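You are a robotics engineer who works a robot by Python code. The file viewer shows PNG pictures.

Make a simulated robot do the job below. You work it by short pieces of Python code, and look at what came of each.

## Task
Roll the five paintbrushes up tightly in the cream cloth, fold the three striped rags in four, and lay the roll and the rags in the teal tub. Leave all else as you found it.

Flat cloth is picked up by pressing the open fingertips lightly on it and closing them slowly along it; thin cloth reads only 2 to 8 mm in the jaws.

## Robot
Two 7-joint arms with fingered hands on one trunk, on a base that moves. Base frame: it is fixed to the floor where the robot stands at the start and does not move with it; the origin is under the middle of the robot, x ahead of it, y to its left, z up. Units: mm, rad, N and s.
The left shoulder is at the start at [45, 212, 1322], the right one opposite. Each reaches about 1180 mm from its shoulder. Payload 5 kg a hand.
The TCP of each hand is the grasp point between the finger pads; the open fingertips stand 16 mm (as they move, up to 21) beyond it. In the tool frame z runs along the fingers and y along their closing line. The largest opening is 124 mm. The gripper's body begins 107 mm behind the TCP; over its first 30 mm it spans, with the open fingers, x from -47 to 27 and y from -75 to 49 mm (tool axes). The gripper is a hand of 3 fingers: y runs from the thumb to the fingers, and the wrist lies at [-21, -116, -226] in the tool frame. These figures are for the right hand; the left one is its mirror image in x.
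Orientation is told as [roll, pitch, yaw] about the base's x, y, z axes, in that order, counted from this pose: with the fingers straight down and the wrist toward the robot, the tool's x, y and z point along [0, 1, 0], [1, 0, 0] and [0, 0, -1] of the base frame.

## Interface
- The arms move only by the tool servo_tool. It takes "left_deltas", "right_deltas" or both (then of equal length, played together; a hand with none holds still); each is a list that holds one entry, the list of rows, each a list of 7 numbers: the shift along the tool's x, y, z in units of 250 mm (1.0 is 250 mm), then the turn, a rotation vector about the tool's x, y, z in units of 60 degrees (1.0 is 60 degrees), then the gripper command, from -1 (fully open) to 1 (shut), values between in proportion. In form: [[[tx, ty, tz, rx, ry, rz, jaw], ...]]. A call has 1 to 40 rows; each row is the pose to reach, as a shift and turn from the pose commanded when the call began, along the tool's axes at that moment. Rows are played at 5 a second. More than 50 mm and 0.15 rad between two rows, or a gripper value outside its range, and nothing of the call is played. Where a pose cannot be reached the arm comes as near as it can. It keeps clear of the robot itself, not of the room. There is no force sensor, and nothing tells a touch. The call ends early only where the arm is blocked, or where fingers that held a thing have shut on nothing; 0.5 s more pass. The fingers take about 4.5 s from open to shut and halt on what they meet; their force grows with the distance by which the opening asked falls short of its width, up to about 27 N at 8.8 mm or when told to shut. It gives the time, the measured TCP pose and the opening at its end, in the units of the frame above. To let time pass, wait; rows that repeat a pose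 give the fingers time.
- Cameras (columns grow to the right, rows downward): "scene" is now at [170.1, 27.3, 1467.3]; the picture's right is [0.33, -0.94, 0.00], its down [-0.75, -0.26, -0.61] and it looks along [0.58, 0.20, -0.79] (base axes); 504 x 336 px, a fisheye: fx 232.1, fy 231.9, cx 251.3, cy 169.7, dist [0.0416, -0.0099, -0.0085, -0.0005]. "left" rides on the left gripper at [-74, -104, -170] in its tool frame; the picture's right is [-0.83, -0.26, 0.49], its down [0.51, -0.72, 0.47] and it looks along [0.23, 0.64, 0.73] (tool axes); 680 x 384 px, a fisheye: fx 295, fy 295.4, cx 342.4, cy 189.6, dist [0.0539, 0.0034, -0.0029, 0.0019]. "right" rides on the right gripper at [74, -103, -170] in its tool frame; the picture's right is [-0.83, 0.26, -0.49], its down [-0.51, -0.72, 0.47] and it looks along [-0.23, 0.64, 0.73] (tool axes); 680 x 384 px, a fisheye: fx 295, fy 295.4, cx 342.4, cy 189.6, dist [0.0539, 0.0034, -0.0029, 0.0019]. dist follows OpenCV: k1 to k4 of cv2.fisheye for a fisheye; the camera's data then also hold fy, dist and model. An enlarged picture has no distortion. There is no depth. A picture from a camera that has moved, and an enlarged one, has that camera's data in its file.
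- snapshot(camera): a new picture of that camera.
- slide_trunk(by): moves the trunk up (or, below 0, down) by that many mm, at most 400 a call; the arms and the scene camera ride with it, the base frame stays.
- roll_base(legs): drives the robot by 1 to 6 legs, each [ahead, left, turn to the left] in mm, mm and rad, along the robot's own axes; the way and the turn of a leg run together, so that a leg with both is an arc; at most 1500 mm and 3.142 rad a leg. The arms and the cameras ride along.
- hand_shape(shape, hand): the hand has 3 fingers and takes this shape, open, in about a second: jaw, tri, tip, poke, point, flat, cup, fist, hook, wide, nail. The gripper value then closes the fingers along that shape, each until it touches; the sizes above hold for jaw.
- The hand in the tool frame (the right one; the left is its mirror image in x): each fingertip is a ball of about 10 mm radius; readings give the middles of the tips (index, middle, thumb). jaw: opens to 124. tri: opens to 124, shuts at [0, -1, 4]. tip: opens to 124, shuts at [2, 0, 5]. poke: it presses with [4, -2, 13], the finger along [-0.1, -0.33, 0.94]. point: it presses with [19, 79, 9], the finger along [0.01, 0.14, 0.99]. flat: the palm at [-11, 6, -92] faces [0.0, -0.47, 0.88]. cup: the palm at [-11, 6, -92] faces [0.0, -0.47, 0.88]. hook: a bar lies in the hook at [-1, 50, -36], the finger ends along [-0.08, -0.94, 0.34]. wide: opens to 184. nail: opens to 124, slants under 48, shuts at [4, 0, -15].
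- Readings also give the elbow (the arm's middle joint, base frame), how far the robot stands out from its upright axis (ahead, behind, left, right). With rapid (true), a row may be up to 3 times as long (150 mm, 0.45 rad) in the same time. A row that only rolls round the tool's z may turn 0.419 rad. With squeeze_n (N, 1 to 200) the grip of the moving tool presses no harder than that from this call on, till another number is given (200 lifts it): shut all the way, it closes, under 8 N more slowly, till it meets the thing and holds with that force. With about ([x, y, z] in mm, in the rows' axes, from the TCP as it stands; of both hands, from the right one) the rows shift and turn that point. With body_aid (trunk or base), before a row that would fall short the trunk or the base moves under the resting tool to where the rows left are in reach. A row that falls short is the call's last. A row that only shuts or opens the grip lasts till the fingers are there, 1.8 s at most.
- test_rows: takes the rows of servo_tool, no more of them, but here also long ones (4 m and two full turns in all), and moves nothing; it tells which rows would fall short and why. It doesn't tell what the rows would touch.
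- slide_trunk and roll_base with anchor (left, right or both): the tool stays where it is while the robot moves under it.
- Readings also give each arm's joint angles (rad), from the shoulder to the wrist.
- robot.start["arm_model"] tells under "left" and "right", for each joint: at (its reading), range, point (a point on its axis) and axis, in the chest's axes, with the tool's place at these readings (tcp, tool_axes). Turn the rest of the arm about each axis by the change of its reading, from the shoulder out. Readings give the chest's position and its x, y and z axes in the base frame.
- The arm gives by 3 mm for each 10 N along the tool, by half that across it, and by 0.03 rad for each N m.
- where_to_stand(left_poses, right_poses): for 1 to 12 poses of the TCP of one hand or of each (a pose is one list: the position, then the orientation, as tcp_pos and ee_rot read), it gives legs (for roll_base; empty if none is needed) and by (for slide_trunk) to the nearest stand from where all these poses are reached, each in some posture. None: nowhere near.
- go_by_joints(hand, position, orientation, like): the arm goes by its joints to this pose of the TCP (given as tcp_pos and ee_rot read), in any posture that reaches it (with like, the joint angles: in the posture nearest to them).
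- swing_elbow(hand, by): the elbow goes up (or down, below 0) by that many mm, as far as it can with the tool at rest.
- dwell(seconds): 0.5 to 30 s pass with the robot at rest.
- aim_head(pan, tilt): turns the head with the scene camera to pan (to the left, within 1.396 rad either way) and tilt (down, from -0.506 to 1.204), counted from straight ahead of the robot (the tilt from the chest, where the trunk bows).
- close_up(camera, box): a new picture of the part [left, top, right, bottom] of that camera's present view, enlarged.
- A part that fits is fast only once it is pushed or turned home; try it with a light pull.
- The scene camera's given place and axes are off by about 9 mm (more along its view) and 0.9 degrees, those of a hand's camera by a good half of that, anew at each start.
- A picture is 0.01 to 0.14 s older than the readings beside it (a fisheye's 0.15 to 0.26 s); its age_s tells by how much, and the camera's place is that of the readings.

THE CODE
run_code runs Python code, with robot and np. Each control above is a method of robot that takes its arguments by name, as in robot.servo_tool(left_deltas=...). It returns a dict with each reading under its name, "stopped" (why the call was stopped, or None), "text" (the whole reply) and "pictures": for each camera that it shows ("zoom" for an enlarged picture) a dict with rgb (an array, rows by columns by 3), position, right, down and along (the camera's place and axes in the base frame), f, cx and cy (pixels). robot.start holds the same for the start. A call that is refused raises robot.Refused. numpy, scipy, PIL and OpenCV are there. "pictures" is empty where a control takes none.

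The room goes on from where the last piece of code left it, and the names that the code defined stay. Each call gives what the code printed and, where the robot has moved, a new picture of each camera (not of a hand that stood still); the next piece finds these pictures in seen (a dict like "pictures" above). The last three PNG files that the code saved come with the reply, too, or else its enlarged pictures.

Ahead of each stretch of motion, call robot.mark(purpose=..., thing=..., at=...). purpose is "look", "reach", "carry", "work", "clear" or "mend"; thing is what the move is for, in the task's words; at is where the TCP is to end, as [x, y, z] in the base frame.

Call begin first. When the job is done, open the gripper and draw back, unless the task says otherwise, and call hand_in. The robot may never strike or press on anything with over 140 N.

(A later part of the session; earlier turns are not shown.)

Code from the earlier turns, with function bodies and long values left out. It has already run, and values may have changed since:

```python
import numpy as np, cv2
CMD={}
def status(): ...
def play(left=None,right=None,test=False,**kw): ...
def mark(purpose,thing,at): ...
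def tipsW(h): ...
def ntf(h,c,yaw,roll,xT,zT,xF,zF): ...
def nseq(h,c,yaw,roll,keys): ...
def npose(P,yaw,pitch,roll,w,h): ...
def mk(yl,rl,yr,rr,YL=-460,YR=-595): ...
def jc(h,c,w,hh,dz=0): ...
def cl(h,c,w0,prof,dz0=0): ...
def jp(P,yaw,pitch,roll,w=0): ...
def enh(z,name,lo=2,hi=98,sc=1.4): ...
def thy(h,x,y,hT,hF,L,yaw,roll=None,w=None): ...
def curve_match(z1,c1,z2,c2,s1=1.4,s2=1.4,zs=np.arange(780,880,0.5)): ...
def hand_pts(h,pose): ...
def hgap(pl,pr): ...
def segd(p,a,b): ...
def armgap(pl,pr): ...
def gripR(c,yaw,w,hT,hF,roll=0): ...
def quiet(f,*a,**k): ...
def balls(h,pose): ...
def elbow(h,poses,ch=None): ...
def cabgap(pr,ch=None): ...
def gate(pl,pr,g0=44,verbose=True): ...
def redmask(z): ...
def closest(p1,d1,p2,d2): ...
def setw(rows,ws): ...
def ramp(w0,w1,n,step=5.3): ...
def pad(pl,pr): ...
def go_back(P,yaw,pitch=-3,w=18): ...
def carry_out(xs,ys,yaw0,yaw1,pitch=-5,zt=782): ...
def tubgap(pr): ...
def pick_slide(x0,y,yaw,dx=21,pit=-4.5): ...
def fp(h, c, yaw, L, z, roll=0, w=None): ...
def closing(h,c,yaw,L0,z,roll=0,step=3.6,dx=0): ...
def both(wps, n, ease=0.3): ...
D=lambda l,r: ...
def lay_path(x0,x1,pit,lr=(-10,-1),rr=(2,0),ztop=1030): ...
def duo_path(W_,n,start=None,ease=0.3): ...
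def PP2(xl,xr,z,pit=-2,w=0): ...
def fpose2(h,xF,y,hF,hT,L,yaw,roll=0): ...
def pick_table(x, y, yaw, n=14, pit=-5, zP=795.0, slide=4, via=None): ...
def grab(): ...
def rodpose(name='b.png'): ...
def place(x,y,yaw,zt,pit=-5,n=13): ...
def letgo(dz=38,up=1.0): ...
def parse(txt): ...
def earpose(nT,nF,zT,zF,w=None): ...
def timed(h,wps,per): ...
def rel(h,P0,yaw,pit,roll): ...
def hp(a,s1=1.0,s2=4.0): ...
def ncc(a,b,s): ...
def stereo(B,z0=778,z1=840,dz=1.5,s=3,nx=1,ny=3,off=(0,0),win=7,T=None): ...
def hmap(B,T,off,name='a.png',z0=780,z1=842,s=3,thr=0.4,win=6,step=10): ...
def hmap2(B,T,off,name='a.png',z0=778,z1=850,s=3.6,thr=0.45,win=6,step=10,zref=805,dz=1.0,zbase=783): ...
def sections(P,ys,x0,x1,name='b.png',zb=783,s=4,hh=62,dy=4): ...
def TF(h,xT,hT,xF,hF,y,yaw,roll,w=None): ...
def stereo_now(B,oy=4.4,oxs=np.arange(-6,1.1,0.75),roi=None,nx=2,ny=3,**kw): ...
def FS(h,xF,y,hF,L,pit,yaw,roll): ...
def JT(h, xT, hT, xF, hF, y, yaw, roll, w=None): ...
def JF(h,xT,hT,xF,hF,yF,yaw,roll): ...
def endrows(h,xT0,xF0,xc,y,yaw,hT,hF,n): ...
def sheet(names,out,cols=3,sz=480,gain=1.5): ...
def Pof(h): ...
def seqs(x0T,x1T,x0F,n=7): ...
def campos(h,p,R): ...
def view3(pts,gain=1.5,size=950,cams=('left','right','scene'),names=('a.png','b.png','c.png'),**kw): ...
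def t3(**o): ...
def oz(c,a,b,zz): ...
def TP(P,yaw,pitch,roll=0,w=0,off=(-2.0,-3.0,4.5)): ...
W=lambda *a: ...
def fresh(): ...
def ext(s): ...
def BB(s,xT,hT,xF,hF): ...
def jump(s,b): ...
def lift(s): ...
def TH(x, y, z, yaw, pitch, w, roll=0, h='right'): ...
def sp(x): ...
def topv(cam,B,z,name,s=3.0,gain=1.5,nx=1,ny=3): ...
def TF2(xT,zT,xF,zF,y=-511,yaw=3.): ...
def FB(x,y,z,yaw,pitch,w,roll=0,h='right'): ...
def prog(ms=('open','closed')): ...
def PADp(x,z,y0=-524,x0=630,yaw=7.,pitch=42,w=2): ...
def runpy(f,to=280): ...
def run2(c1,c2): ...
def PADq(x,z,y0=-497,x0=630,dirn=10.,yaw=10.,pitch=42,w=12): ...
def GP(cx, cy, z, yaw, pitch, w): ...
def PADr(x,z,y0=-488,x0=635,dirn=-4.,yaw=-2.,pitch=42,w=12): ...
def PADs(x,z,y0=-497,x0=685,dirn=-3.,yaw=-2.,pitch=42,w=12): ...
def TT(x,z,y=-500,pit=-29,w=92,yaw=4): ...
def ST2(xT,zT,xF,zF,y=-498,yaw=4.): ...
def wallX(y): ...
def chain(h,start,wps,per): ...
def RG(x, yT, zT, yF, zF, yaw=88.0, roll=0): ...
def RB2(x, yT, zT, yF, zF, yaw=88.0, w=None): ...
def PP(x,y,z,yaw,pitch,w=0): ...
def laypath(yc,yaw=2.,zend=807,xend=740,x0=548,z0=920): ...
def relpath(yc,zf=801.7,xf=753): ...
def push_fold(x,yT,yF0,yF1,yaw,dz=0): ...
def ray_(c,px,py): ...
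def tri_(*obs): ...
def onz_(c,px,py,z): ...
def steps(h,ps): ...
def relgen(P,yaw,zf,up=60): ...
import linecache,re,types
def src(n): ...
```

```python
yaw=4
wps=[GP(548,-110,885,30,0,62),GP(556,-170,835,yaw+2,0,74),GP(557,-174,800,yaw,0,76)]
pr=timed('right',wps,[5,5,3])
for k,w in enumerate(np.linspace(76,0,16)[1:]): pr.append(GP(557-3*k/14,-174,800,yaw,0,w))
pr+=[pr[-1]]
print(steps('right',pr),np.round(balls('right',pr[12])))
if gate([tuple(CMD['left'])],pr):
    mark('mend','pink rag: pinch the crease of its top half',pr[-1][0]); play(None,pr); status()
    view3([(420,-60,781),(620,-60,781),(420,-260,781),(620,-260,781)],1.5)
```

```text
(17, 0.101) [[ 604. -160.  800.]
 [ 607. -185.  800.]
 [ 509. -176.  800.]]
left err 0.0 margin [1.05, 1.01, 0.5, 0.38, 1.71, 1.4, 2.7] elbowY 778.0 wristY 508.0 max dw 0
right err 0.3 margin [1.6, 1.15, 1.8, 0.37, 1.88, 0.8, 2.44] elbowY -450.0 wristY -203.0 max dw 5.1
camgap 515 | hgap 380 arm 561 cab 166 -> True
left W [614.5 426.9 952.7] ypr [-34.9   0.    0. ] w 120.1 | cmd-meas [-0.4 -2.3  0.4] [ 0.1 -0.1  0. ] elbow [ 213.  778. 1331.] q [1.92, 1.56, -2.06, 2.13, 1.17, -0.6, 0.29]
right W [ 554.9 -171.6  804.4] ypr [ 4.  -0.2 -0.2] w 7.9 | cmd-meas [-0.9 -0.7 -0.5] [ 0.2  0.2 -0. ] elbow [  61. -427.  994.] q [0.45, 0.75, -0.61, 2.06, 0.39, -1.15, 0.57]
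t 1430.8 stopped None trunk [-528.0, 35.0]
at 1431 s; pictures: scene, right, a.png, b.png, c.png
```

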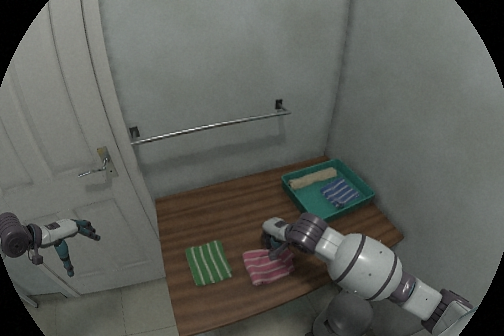

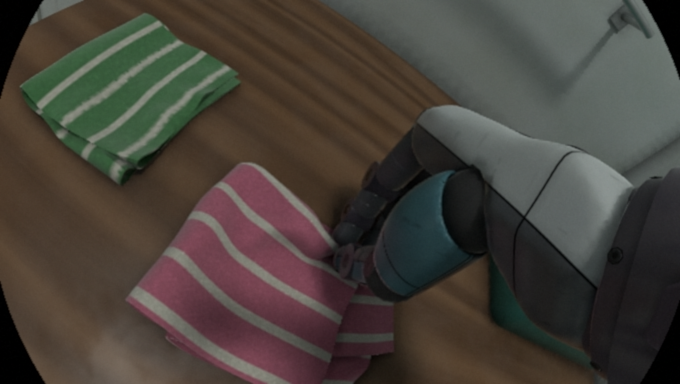

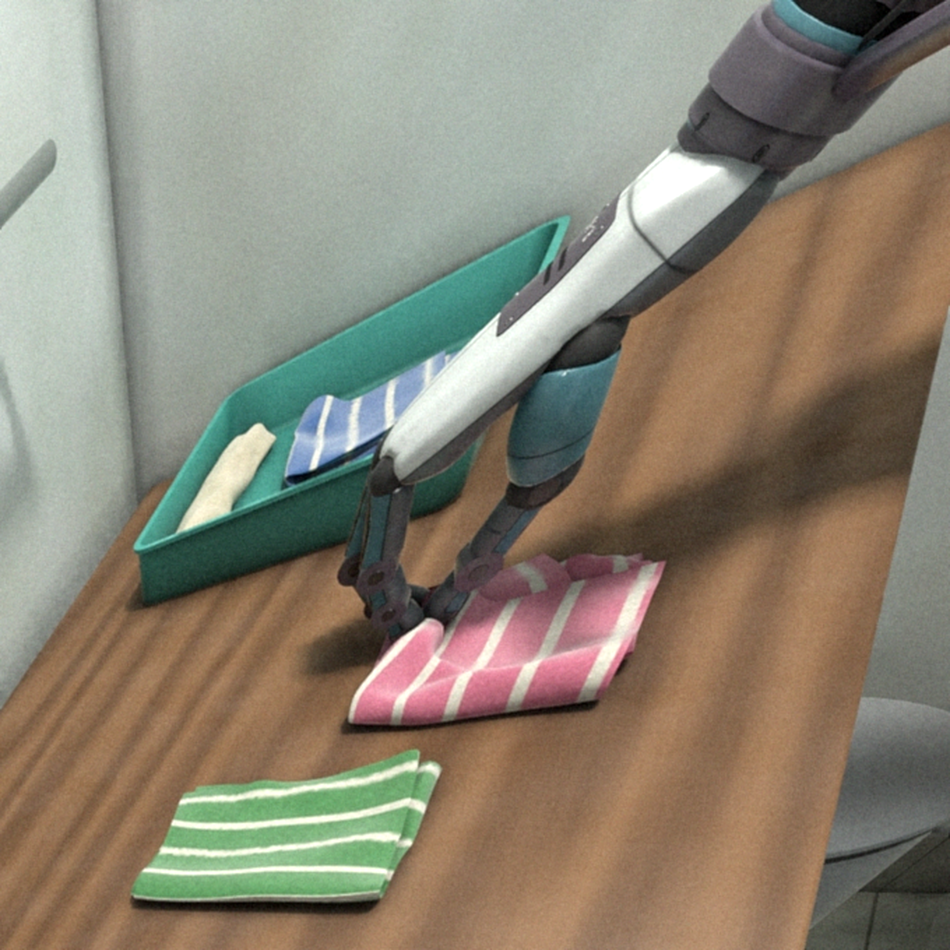

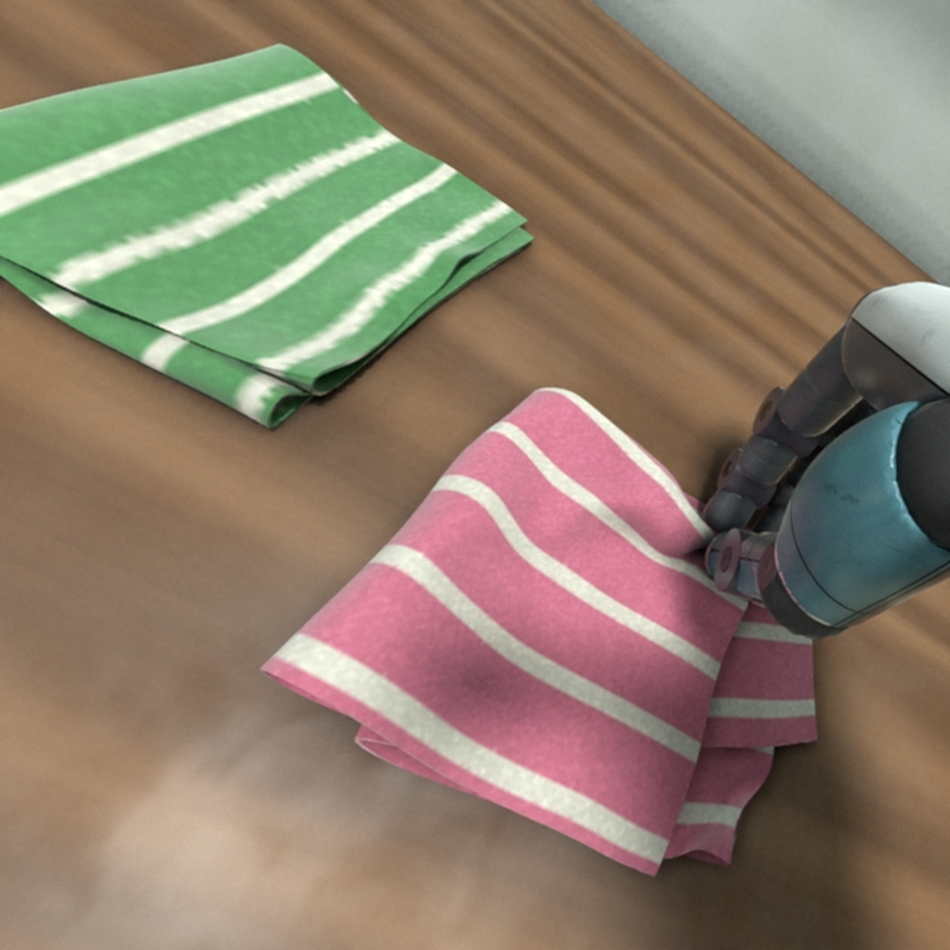

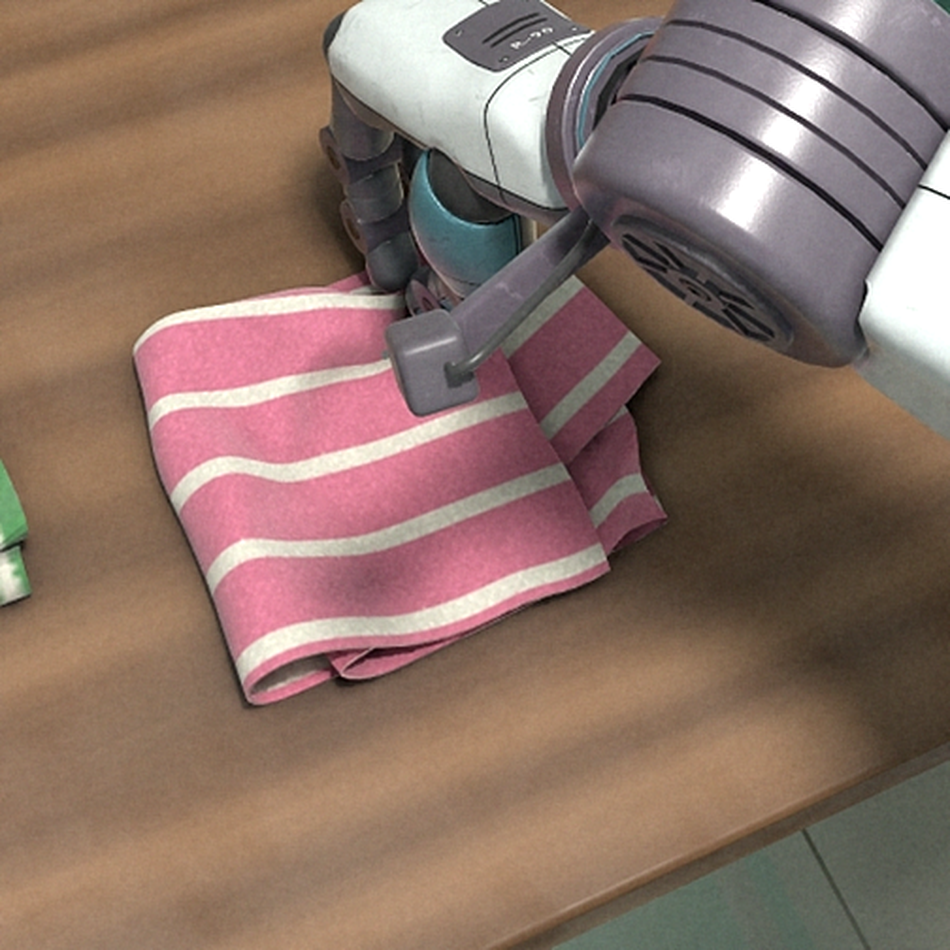

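```python
wps=[PP(558,-168,828,4,0),PP(564,-138,872,6,0),PP(568,-92,900,10,0),PP(568,-55,904,14,0)]
pr=timed('right',wps,[3,3,3,2]); print(steps('right',pr))
if gate([tuple(CMD['left'])],pr):
    mark('mend','pink rag: open its top half',pr[-1][0]); play(None,pr); status()
    view3([(420,-20,781),(620,-20,781),(420,-240,781),(620,-240,781),(560,-55,910)],1.5)
```

```text
(19, 0.036)
left err 0.0 margin [1.04, 1.01, 0.5, 0.38, 1.7, 1.4, 2.7] elbowY 777.0 wristY 508.0 max dw 0
right err 0.2 margin [1.61, 1.01, 1.86, 0.33, 2.4, 0.59, 2.43] elbowY -430.0 wristY -202.0 max dw 0.0
camgap 435 | hgap 393 arm 519 cab 169 -> True
left W [614.7 427.  952.5] ypr [-34.9   0.    0. ] w 120.1 | cmd-meas [-0.6 -2.3  0.6] [ 0.1 -0.1  0. ] elbow [ 213.  778. 1331.] q [1.92, 1.56, -2.06, 2.13, 1.17, -0.6, 0.29]
right W [568.6 -53.3 908.6] ypr [14.2 -0.2 -0.1] w 7.6 | cmd-meas [-0.6 -1.7 -0.2] [ 0.1  0.2 -0.2] elbow [ 155. -385.  982.] q [0.66, 0.61, -0.71, 2.18, 0.46, -1.42, 0.52]
t 1433.5 stopped None trunk [-528.0, 35.0]
at 1434 s; pictures: scene, right, a.png, b.png, c.png
```

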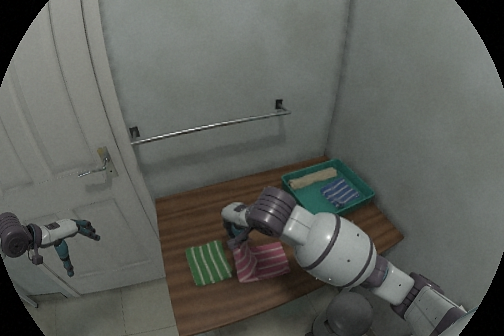

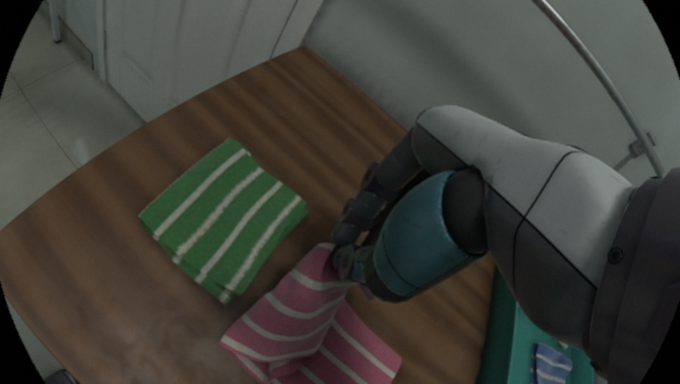

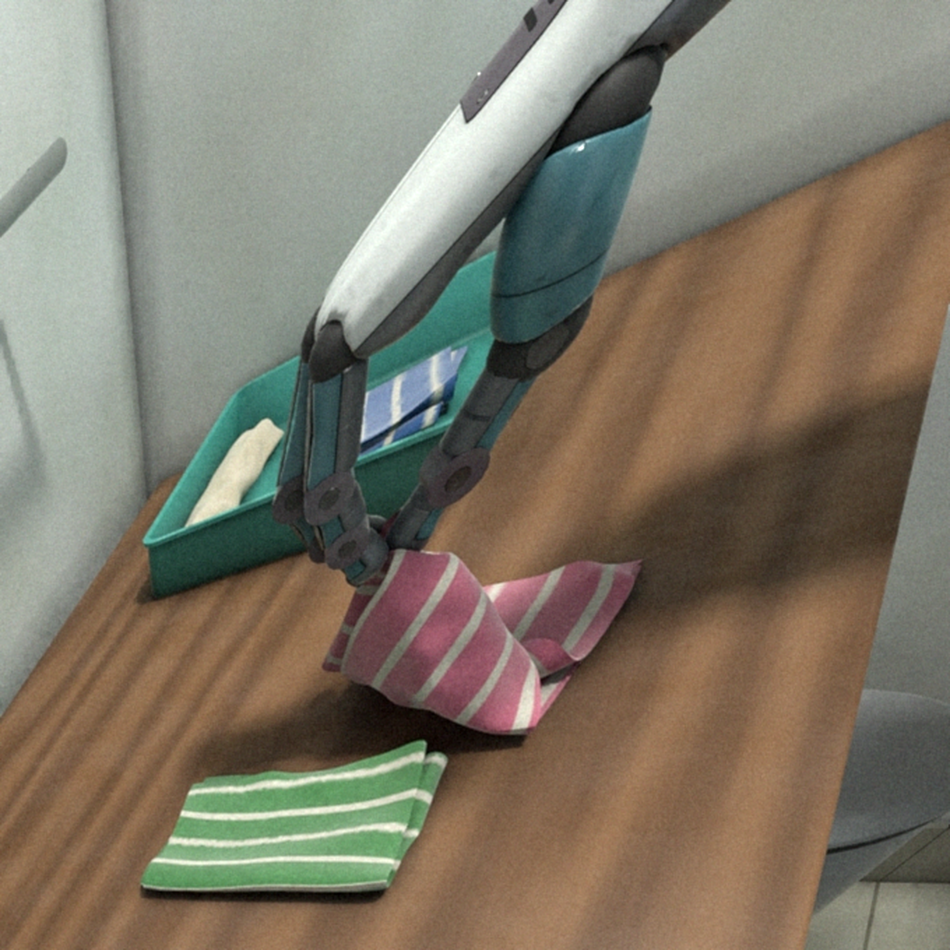

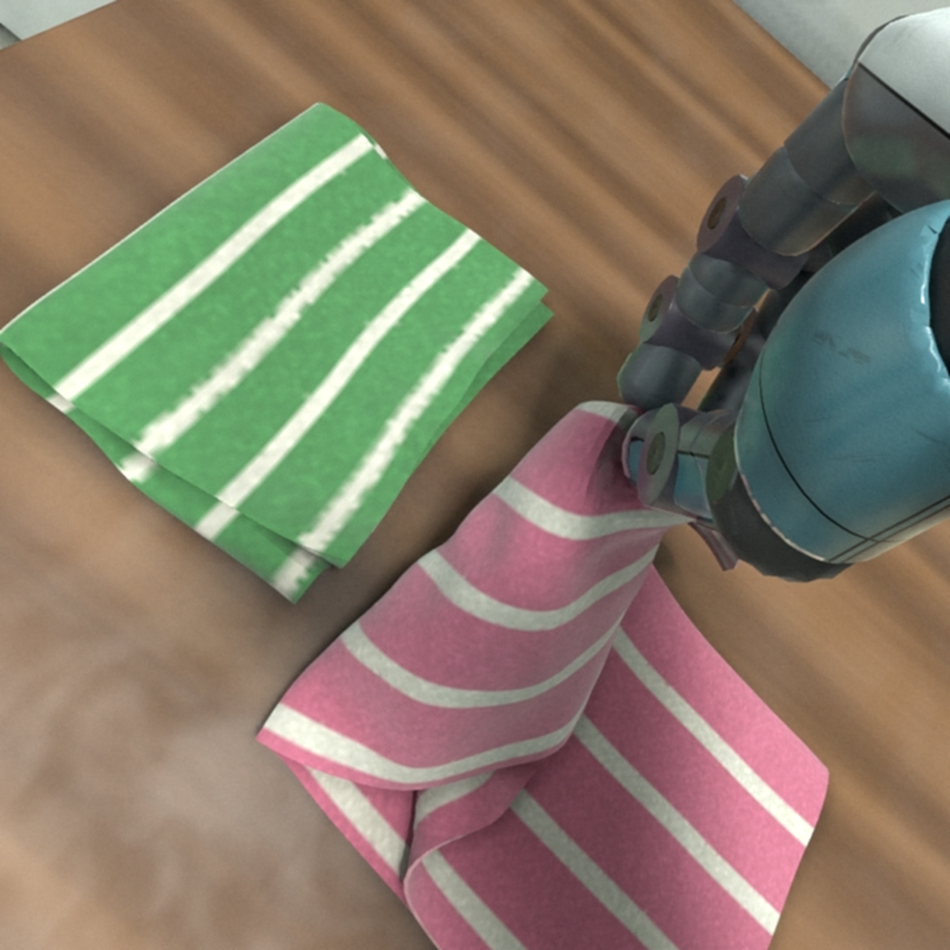

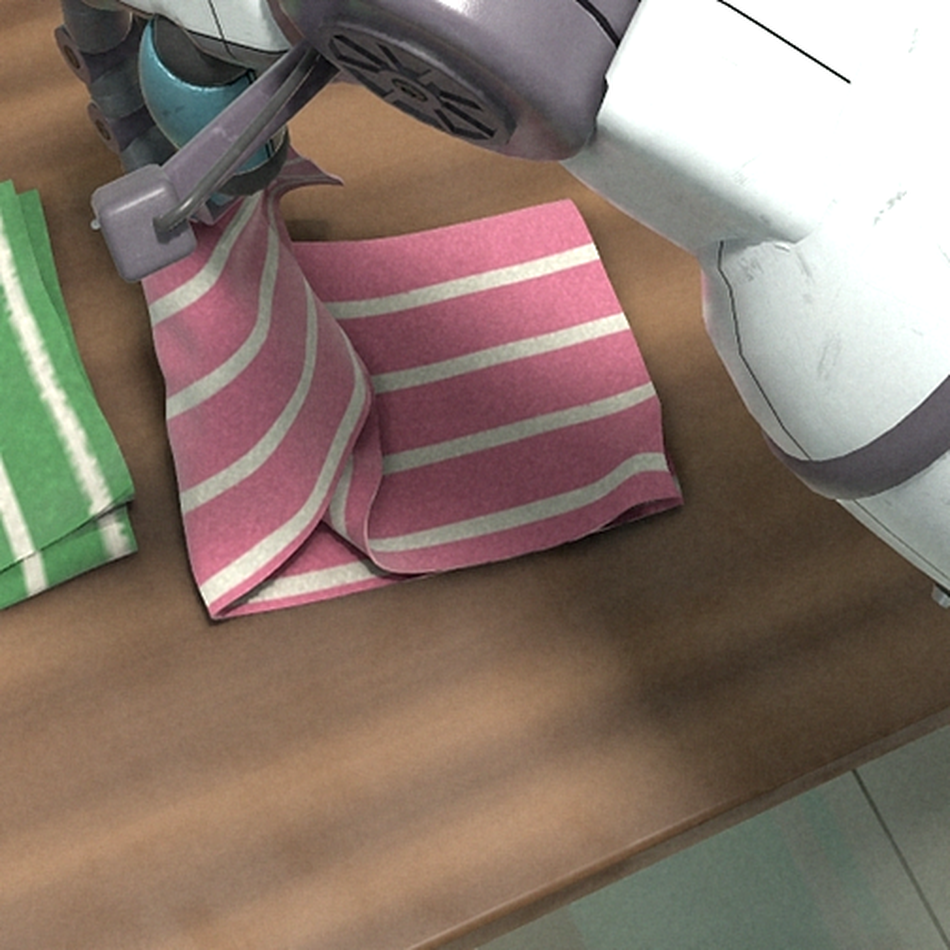

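```python
wps=[PP(560,-12,896,20,0),PP(548,30,868,28,0),PP(542,46,842,32,0)]
pr=timed('right',wps,[3,3,2])
pr+=[PP(542,47,841,32,0,12),PP(542,48,842,33,0,17),PP(542,48,848,35,0,22)]
CM=[list(CMD['right'])]
old=CMD['right']; CMD['right']=list(pr[-1])
pr2=timed('right',[GP(538,25,895,50,0,34),GP(526,-90,895,78,0,38),GP(520,-172,850,90,0,38)],[4,6,5]); CMD['right']=old
pr+=pr2; print(len(pr),steps('right',pr))
ok=gate([tuple(CMD['left'])],pr+[GP(520,-180,795,90,0,38)])
```

```text
26 (22, 0.088)
left err 0.0 margin [1.04, 1.01, 0.5, 0.38, 1.71, 1.4, 2.7] elbowY 778.0 wristY 508.0 max dw 0
right err 0.2 margin [1.81, 0.93, 1.68, 0.33, 1.29, 0.59, 1.8] elbowY -488.0 wristY -296.0 max dw 12.0
camgap 389 | hgap 293 arm 450 cab 226 -> True
at 1434 s; pictures: none, as the robot has not moved
```

```python
mark('mend','pink rag: lay it open, then reach for its square end',pr[-1][0]); play(None,pr); status()
topv('scene',(400,650,-260,120),784,'a.png',s=2.6,gain=1.4)
topv('right',(400,650,-260,120),784,'b.png',s=2.6,gain=1.6)
view3([(420,60,781),(620,60,781),(420,-240,781),(620,-240,781)],1.5,cams=('left',),names=('c.png',))
```

```text
left W [614.6 426.9 952.5] ypr [-34.9   0.    0. ] w 120.1 | cmd-meas [-0.5 -2.2  0.6] [ 0.1 -0.1  0. ] elbow [ 213.  778. 1331.] q [1.92, 1.56, -2.06, 2.13, 1.17, -0.6, 0.29]
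right W [ 518.1 -171.1  855.4] ypr [89.8 -0.2 -0. ] w 37.4 | cmd-meas [ 0.2 -0.8 -0.3] [-0.2  0.   0.2] elbow [ 142. -485. 1083.] q [0.81, 0.89, -0.8, 1.84, 1.56, -1.29, -1.11]
t 1439.5 stopped None trunk [-528.0, 35.0]
at 1439 s; pictures: scene, right, a.png, b.png, c.png
```

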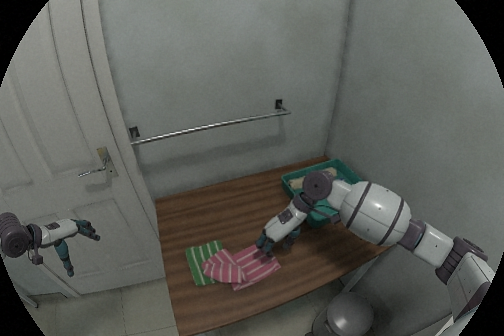

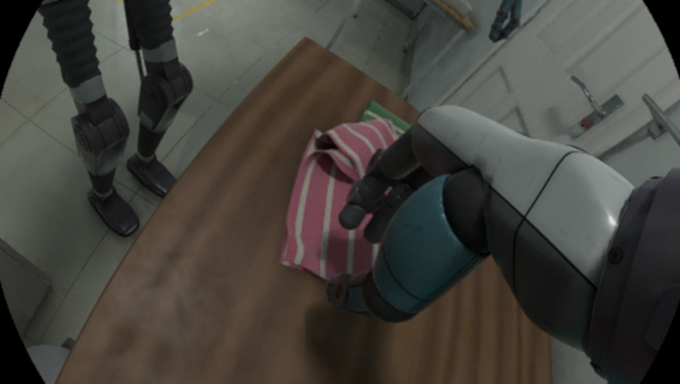

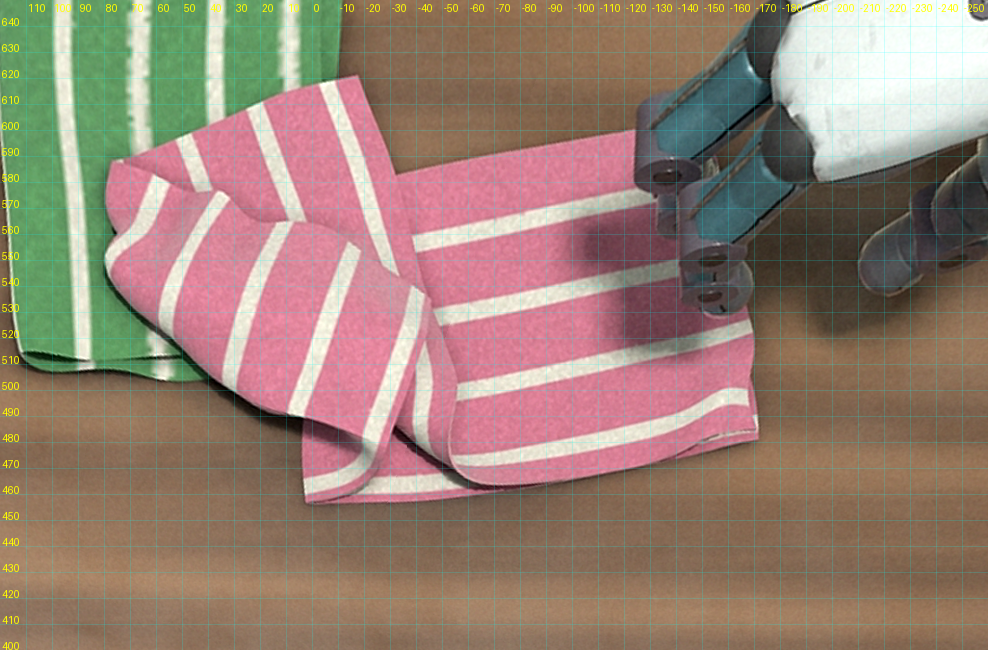

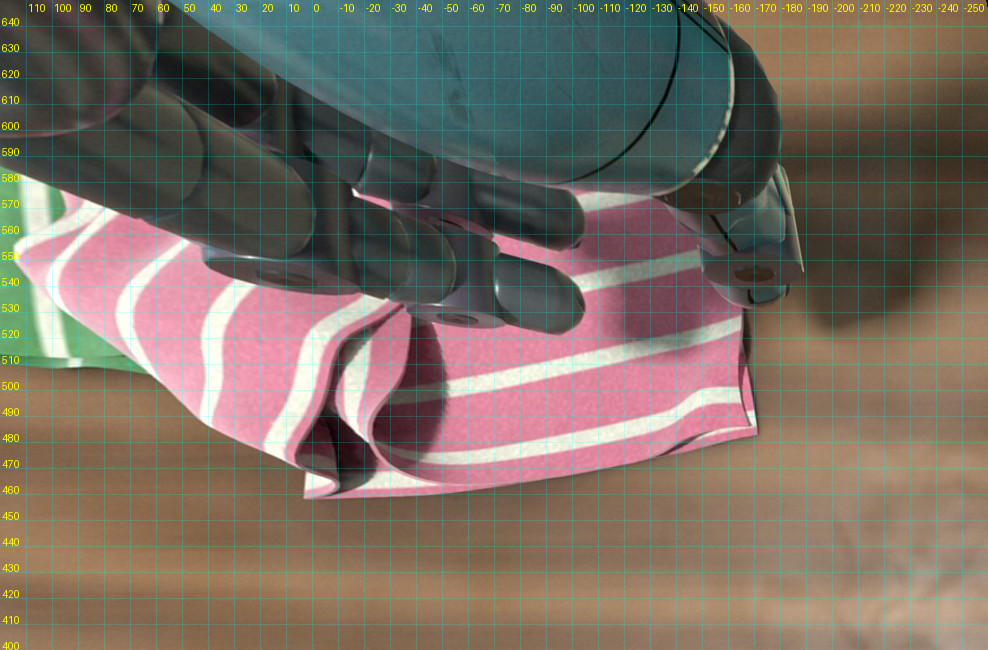

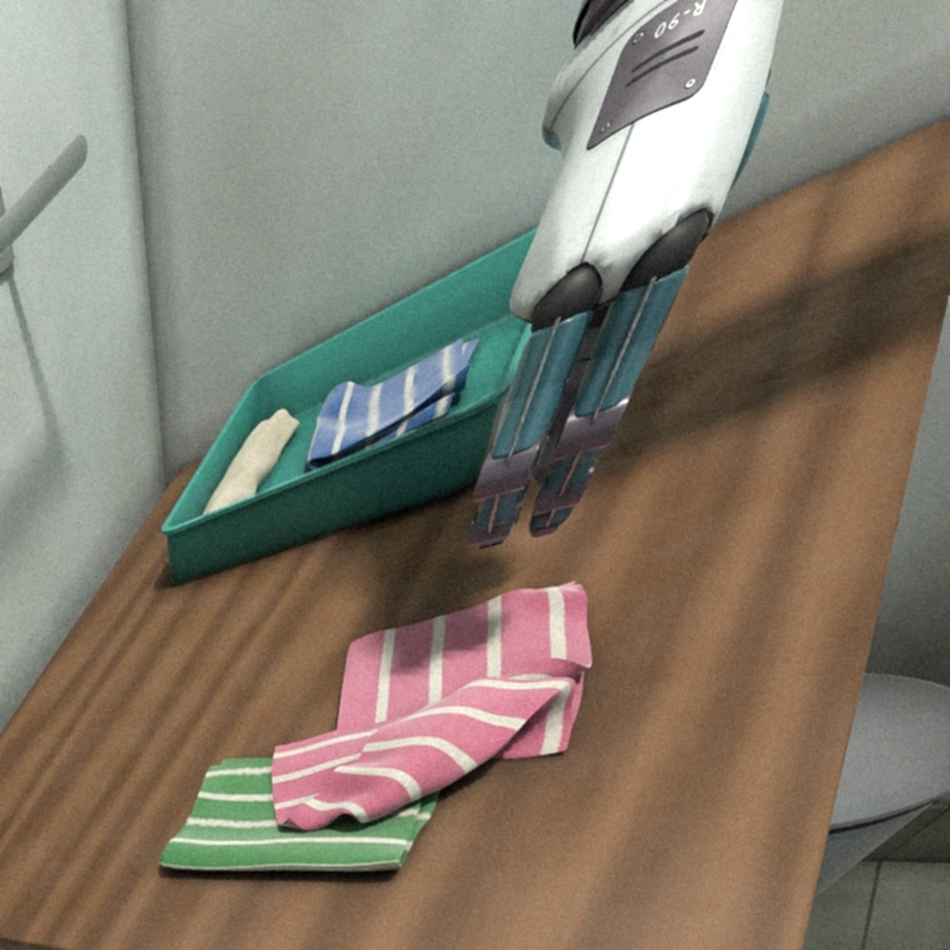

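```python
print(onz_('left',352,640,785),onz_('left',580,582,783))
view3([(470,-100,781),(620,-100,781),(470,-190,781),(620,-190,781)],1.7,cams=('left','right'))
```

```text
[ 606.5 -151.9  785. ] [ 483.5 -172.9  783. ]
at 1439 s; pictures: a.png, b.png
```

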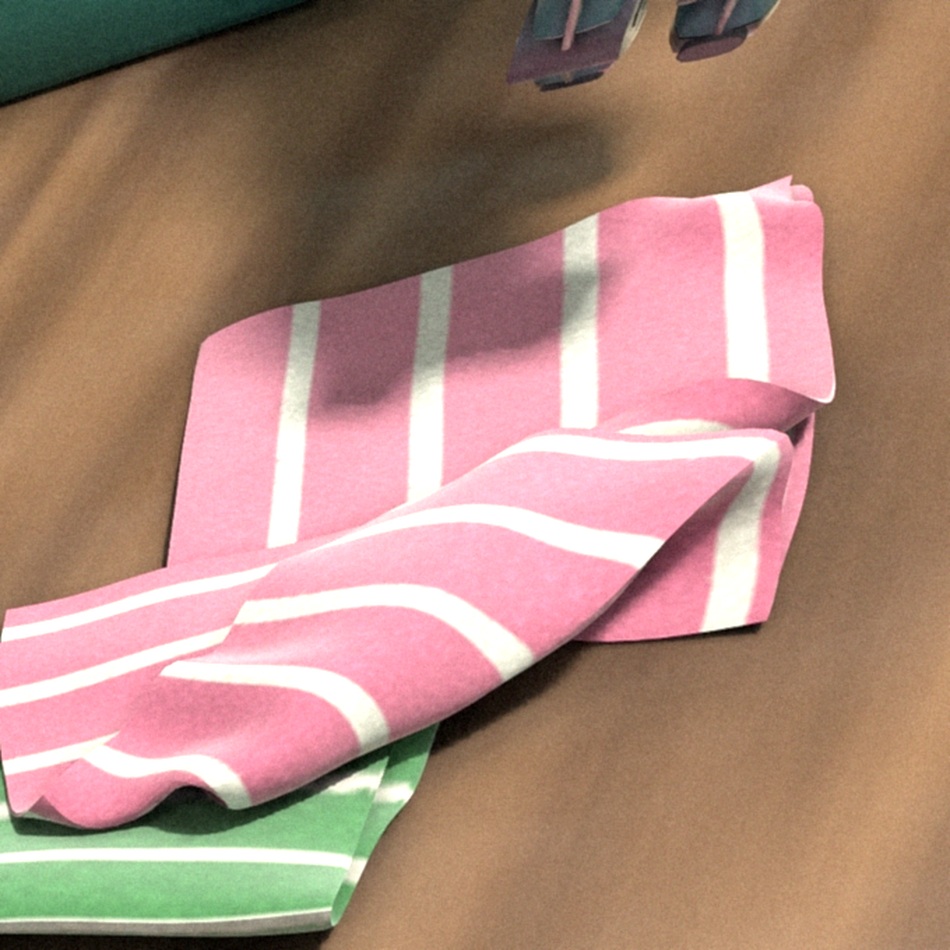

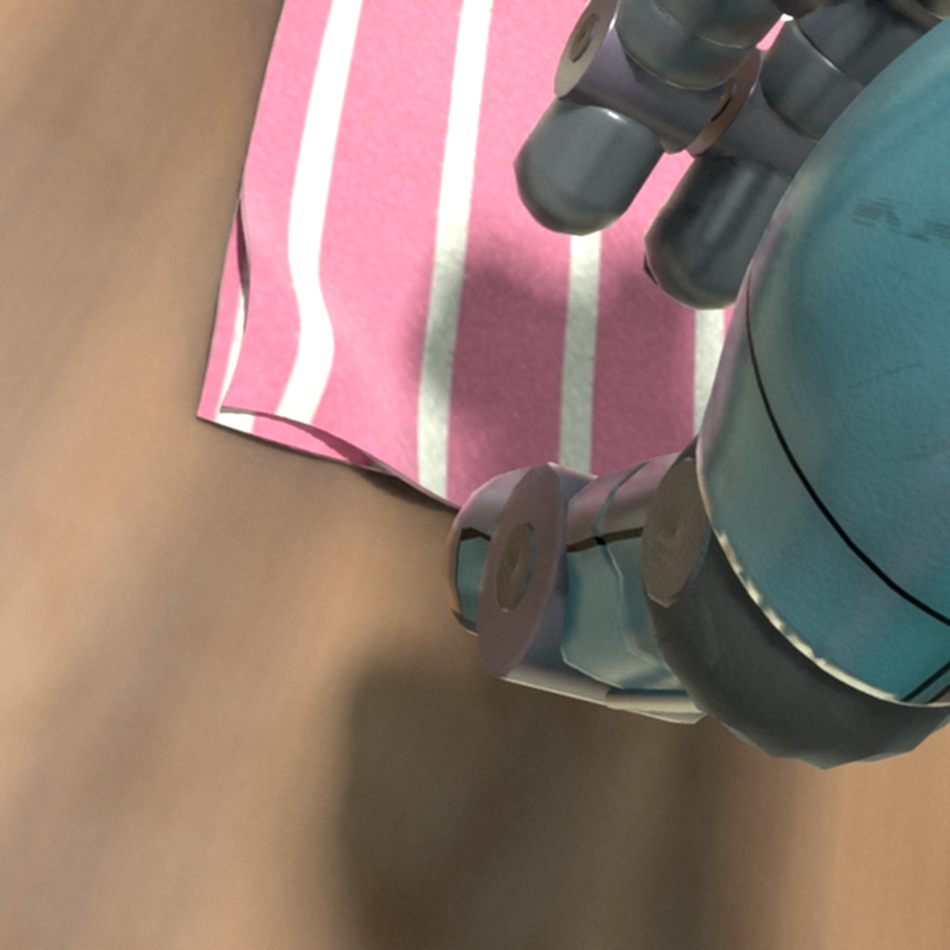

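```python
yaw=100; cx,cy=539.5,-126.5
pr=timed('right',[GP(534,-138,825,97,0,36),GP(cx,cy,801,yaw,0,36)],[4,3])
pr+=[GP(cx,cy,795,yaw,0,36),GP(cx,cy,792.6,yaw,0,36)]
for w in np.linspace(36,0,13)[1:]: pr.append(GP(cx,cy,792.6+(0 if w>14 else (14-w)*0.1),yaw,0,w))
pr+=[pr[-1]]
print(steps('right',pr),np.round(balls('right',pr[8]),1))
if gate([tuple(CMD['left'])],pr):
    mark('reach','pink rag: its square end',pr[-1][0]); play(None,pr,squeeze_n=15); status()
    view3([(470,-80,781),(620,-80,781),(470,-180,781),(620,-180,781)],1.5)
```

```text
(12, 0.033) [[ 524.  -100.7  792.1]
 [ 548.6  -95.8  792.1]
 [ 542.7 -154.7  793.1]]
left err 0.0 margin [1.04, 1.01, 0.5, 0.38, 1.7, 1.4, 2.7] elbowY 778.0 wristY 508.0 max dw 0
right err 0.3 margin [1.97, 1.14, 1.67, 0.69, 1.31, 0.65, 1.72] elbowY -478.0 wristY -277.0 max dw 3.0
camgap 680 | hgap 467 arm 614 cab 288 -> True
left W [614.3 426.9 952.5] ypr [-34.9   0.    0. ] w 120.1 | cmd-meas [-0.3 -2.2  0.6] [ 0.1 -0.1  0. ] elbow [ 213.  778. 1331.] q [1.92, 1.56, -2.06, 2.13, 1.17, -0.6, 0.29]
right W [ 538.1 -125.3  798.4] ypr [100.2   0.1   0.1] w 7.6 | cmd-meas [-0.4 -1.4 -0.5] [ 0.1 -0.1 -0.2] elbow [ 189. -441. 1051.] q [0.86, 0.74, -0.9, 1.7, 1.52, -1.35, -1.27]
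t 1444.4 stopped None trunk [-528.0, 35.0]
at 1444 s; pictures: scene, right, a.png, b.png, c.png
```

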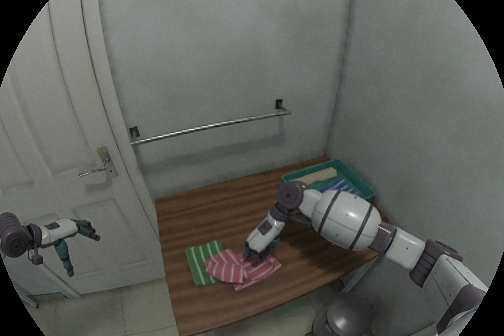

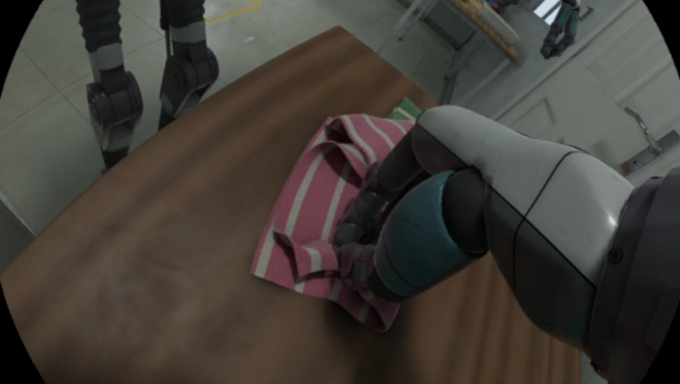

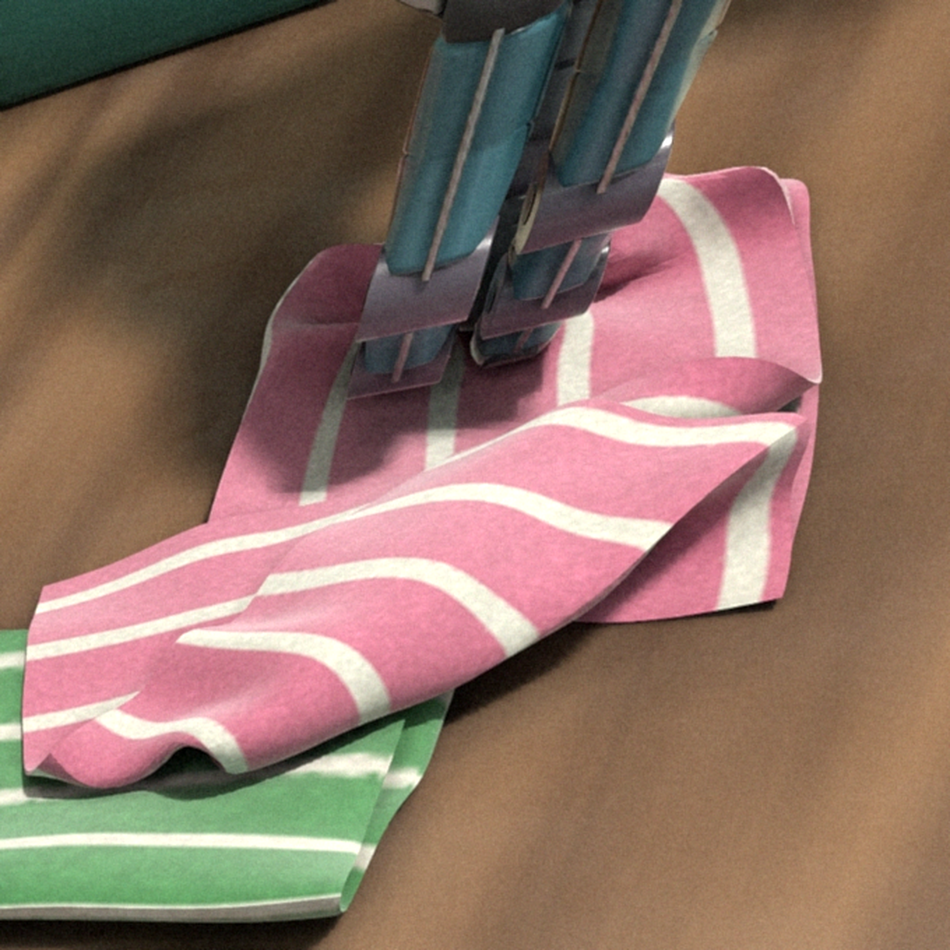

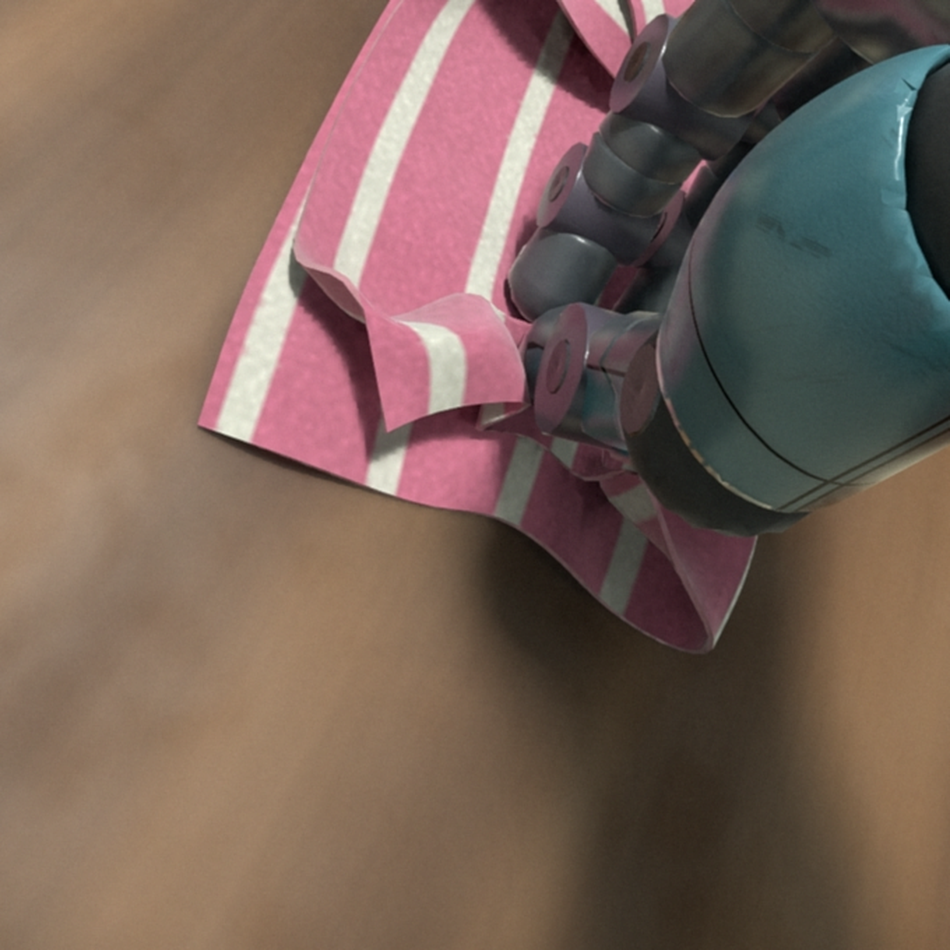

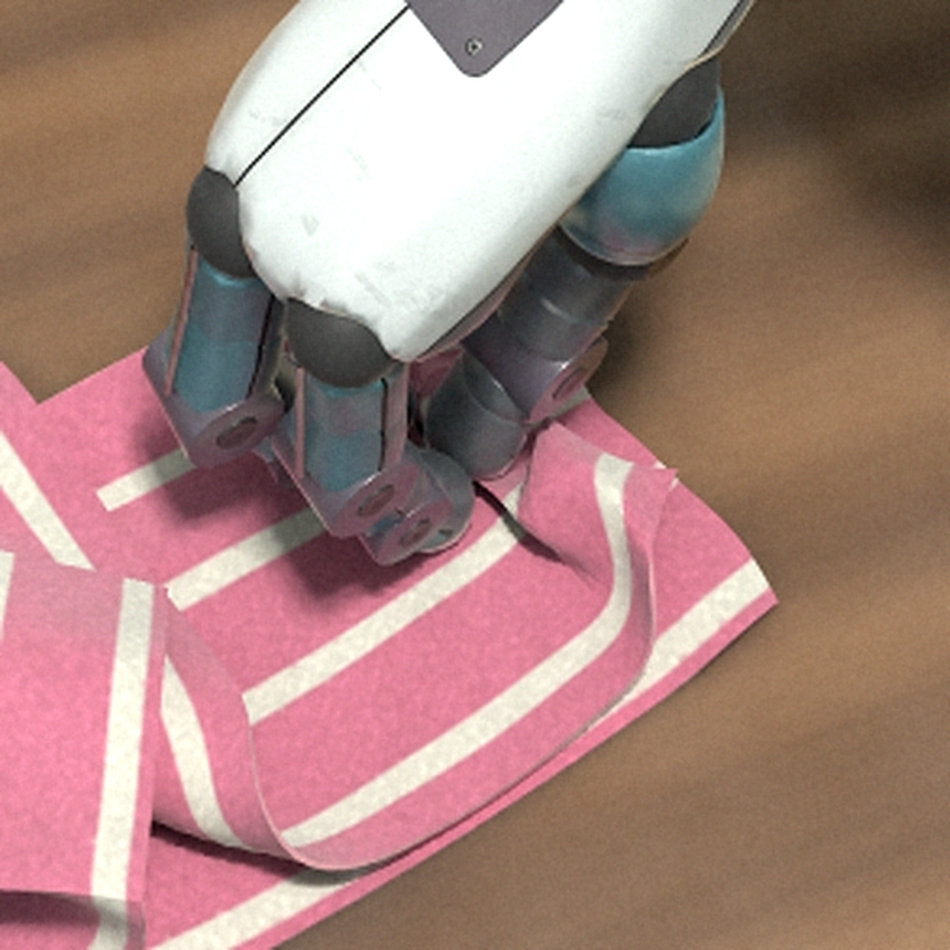

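```python
print('L1 corner',tri_(('right',198,426),('scene',778,601)), onz_('scene',778,601,782), onz_('right',198,426,782))
for px in [(385,490),(495,515),(600,605),(705,652)]: print(onz_('right',*px,782))
print('L2 edge', onz_('right',482,428,786), onz_('right',575,467,786)); print(tipsW('right').round(1))
topv('scene',(440,660,-200,20),783,'a.png',s=4.2,gain=1.3)
```

```text
L1 corner (array([ 485.7, -175.4,  783.2]), [0.9, 0.9]) [ 485.4 -176.1  782. ] [ 486.5 -174.5  782. ]
[ 520.5 -164.5  782. ]
[ 541.4 -156.   782. ]
[ 568.1 -158.1  782. ]
[ 592.6 -153.2  782. ]
L2 edge [ 530.1 -145.3  786. ] [ 550.6 -140.1  786. ]
[[ 528.6 -117.3  794.6]
 [ 552.9 -113.8  795.2]
 [ 538.2 -131.3  798.5]]
at 1444 s; pictures: a.png
```

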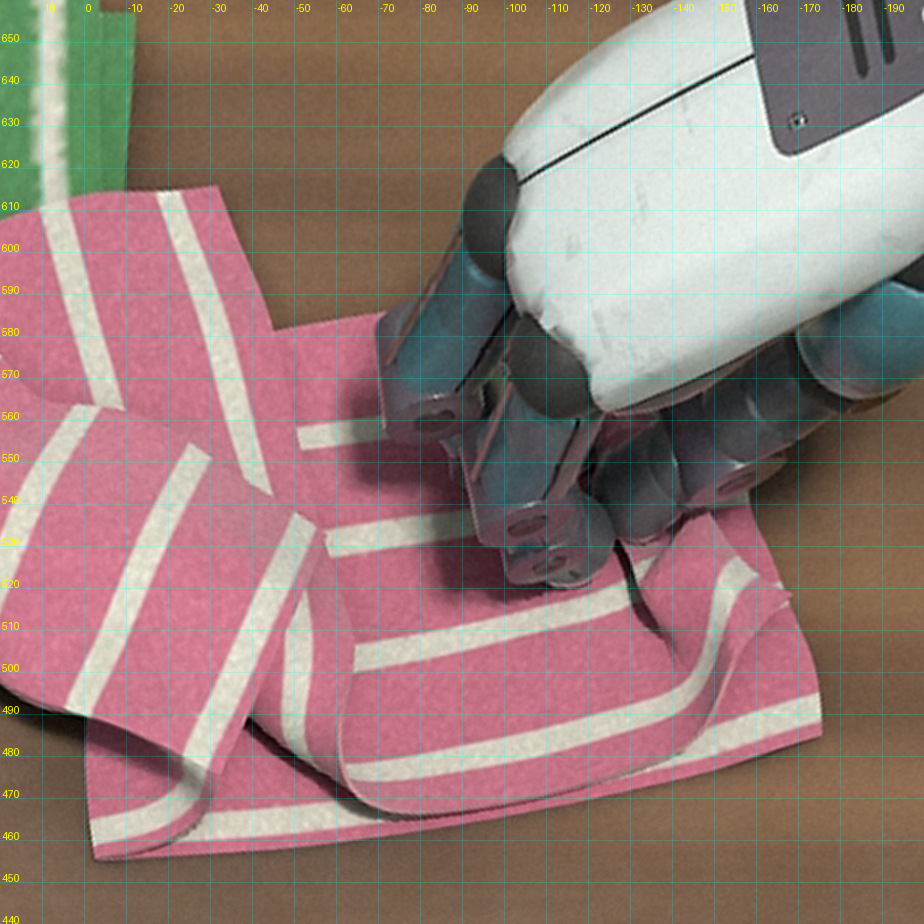

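```python
def TF100(yT,zT,yF,zF,yaw=100.,x0=542.7,y0=-154.7):
    return RB2(x0+(yT-y0)/np.tan(np.radians(yaw)),yT,zT,yF,zF,yaw)
seq=[(-141,793.6,-110.5,792.8),(-143.5,793.4,-108,792.4),(-146,793.3,-105.5,792.3),(-148.5,793.3,-103,792.2),(-151,793.3,-100.5,792.2),(-154,793.6,-98.5,792.2),(-159,796,-98.5,792.2),(-164,797.5,-98.5,792.2),(-169,797,-98.5,792.2),(-174,794,-98.5,792.2),(-176,791,-98.5,792.2)]
pr=[TF100(*s) for s in seq]; pr.append(pr[-1])
print([round(p[2],1) for p in pr],np.round(balls('right',pr[-1]),1),steps('right',pr))
if gate([tuple(CMD['left'])],pr):
    mark('mend','pink rag: take both layers of its end',pr[-1][0]); play(None,pr); status()
    view3([(470,-80,781),(620,-80,781),(470,-190,781),(620,-190,781)],1.5,cams=('right','scene'))
```

```text
[np.float64(11.0), np.float64(16.0), np.float64(21.1), np.float64(26.2), np.float64(31.3), np.float64(36.4), np.float64(41.5), np.float64(46.6), np.float64(51.7), np.float64(56.7), np.float64(58.7), np.float64(58.7)] [[ 523.9 -100.   792.2]
 [ 548.5  -95.2  792.2]
 [ 546.5 -176.5  791. ]] (3, 0.042)
left err 0.0 margin [1.04, 1.01, 0.5, 0.38, 1.7, 1.4, 2.7] elbowY 778.0 wristY 508.0 max dw 0
right err 0.2 margin [2.0, 1.15, 1.64, 0.78, 1.3, 0.65, 1.68] elbowY -445.0 wristY -254.0 max dw 11.0
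camgap 674 | hgap 469 arm 604 cab 292 -> True
left W [614.2 426.9 952.4] ypr [-34.9   0.    0. ] w 120.1 | cmd-meas [-0.2 -2.2  0.7] [ 0.1 -0.1  0. ] elbow [ 213.  778. 1331.] q [1.92, 1.56, -2.06, 2.13, 1.17, -0.6, 0.29]
right W [ 540.2 -137.   799.3] ypr [100.1  -1.4  -0. ] w 59.7 | cmd-meas [-0.5 -0.3 -2.3] [ 0.2  0.  -0.1] elbow [ 185. -445. 1052.] q [0.85, 0.76, -0.89, 1.68, 1.56, -1.35, -1.31]
t 1447.7 stopped None trunk [-528.0, 35.0]
at 1448 s; pictures: scene, right, a.png, b.png
```

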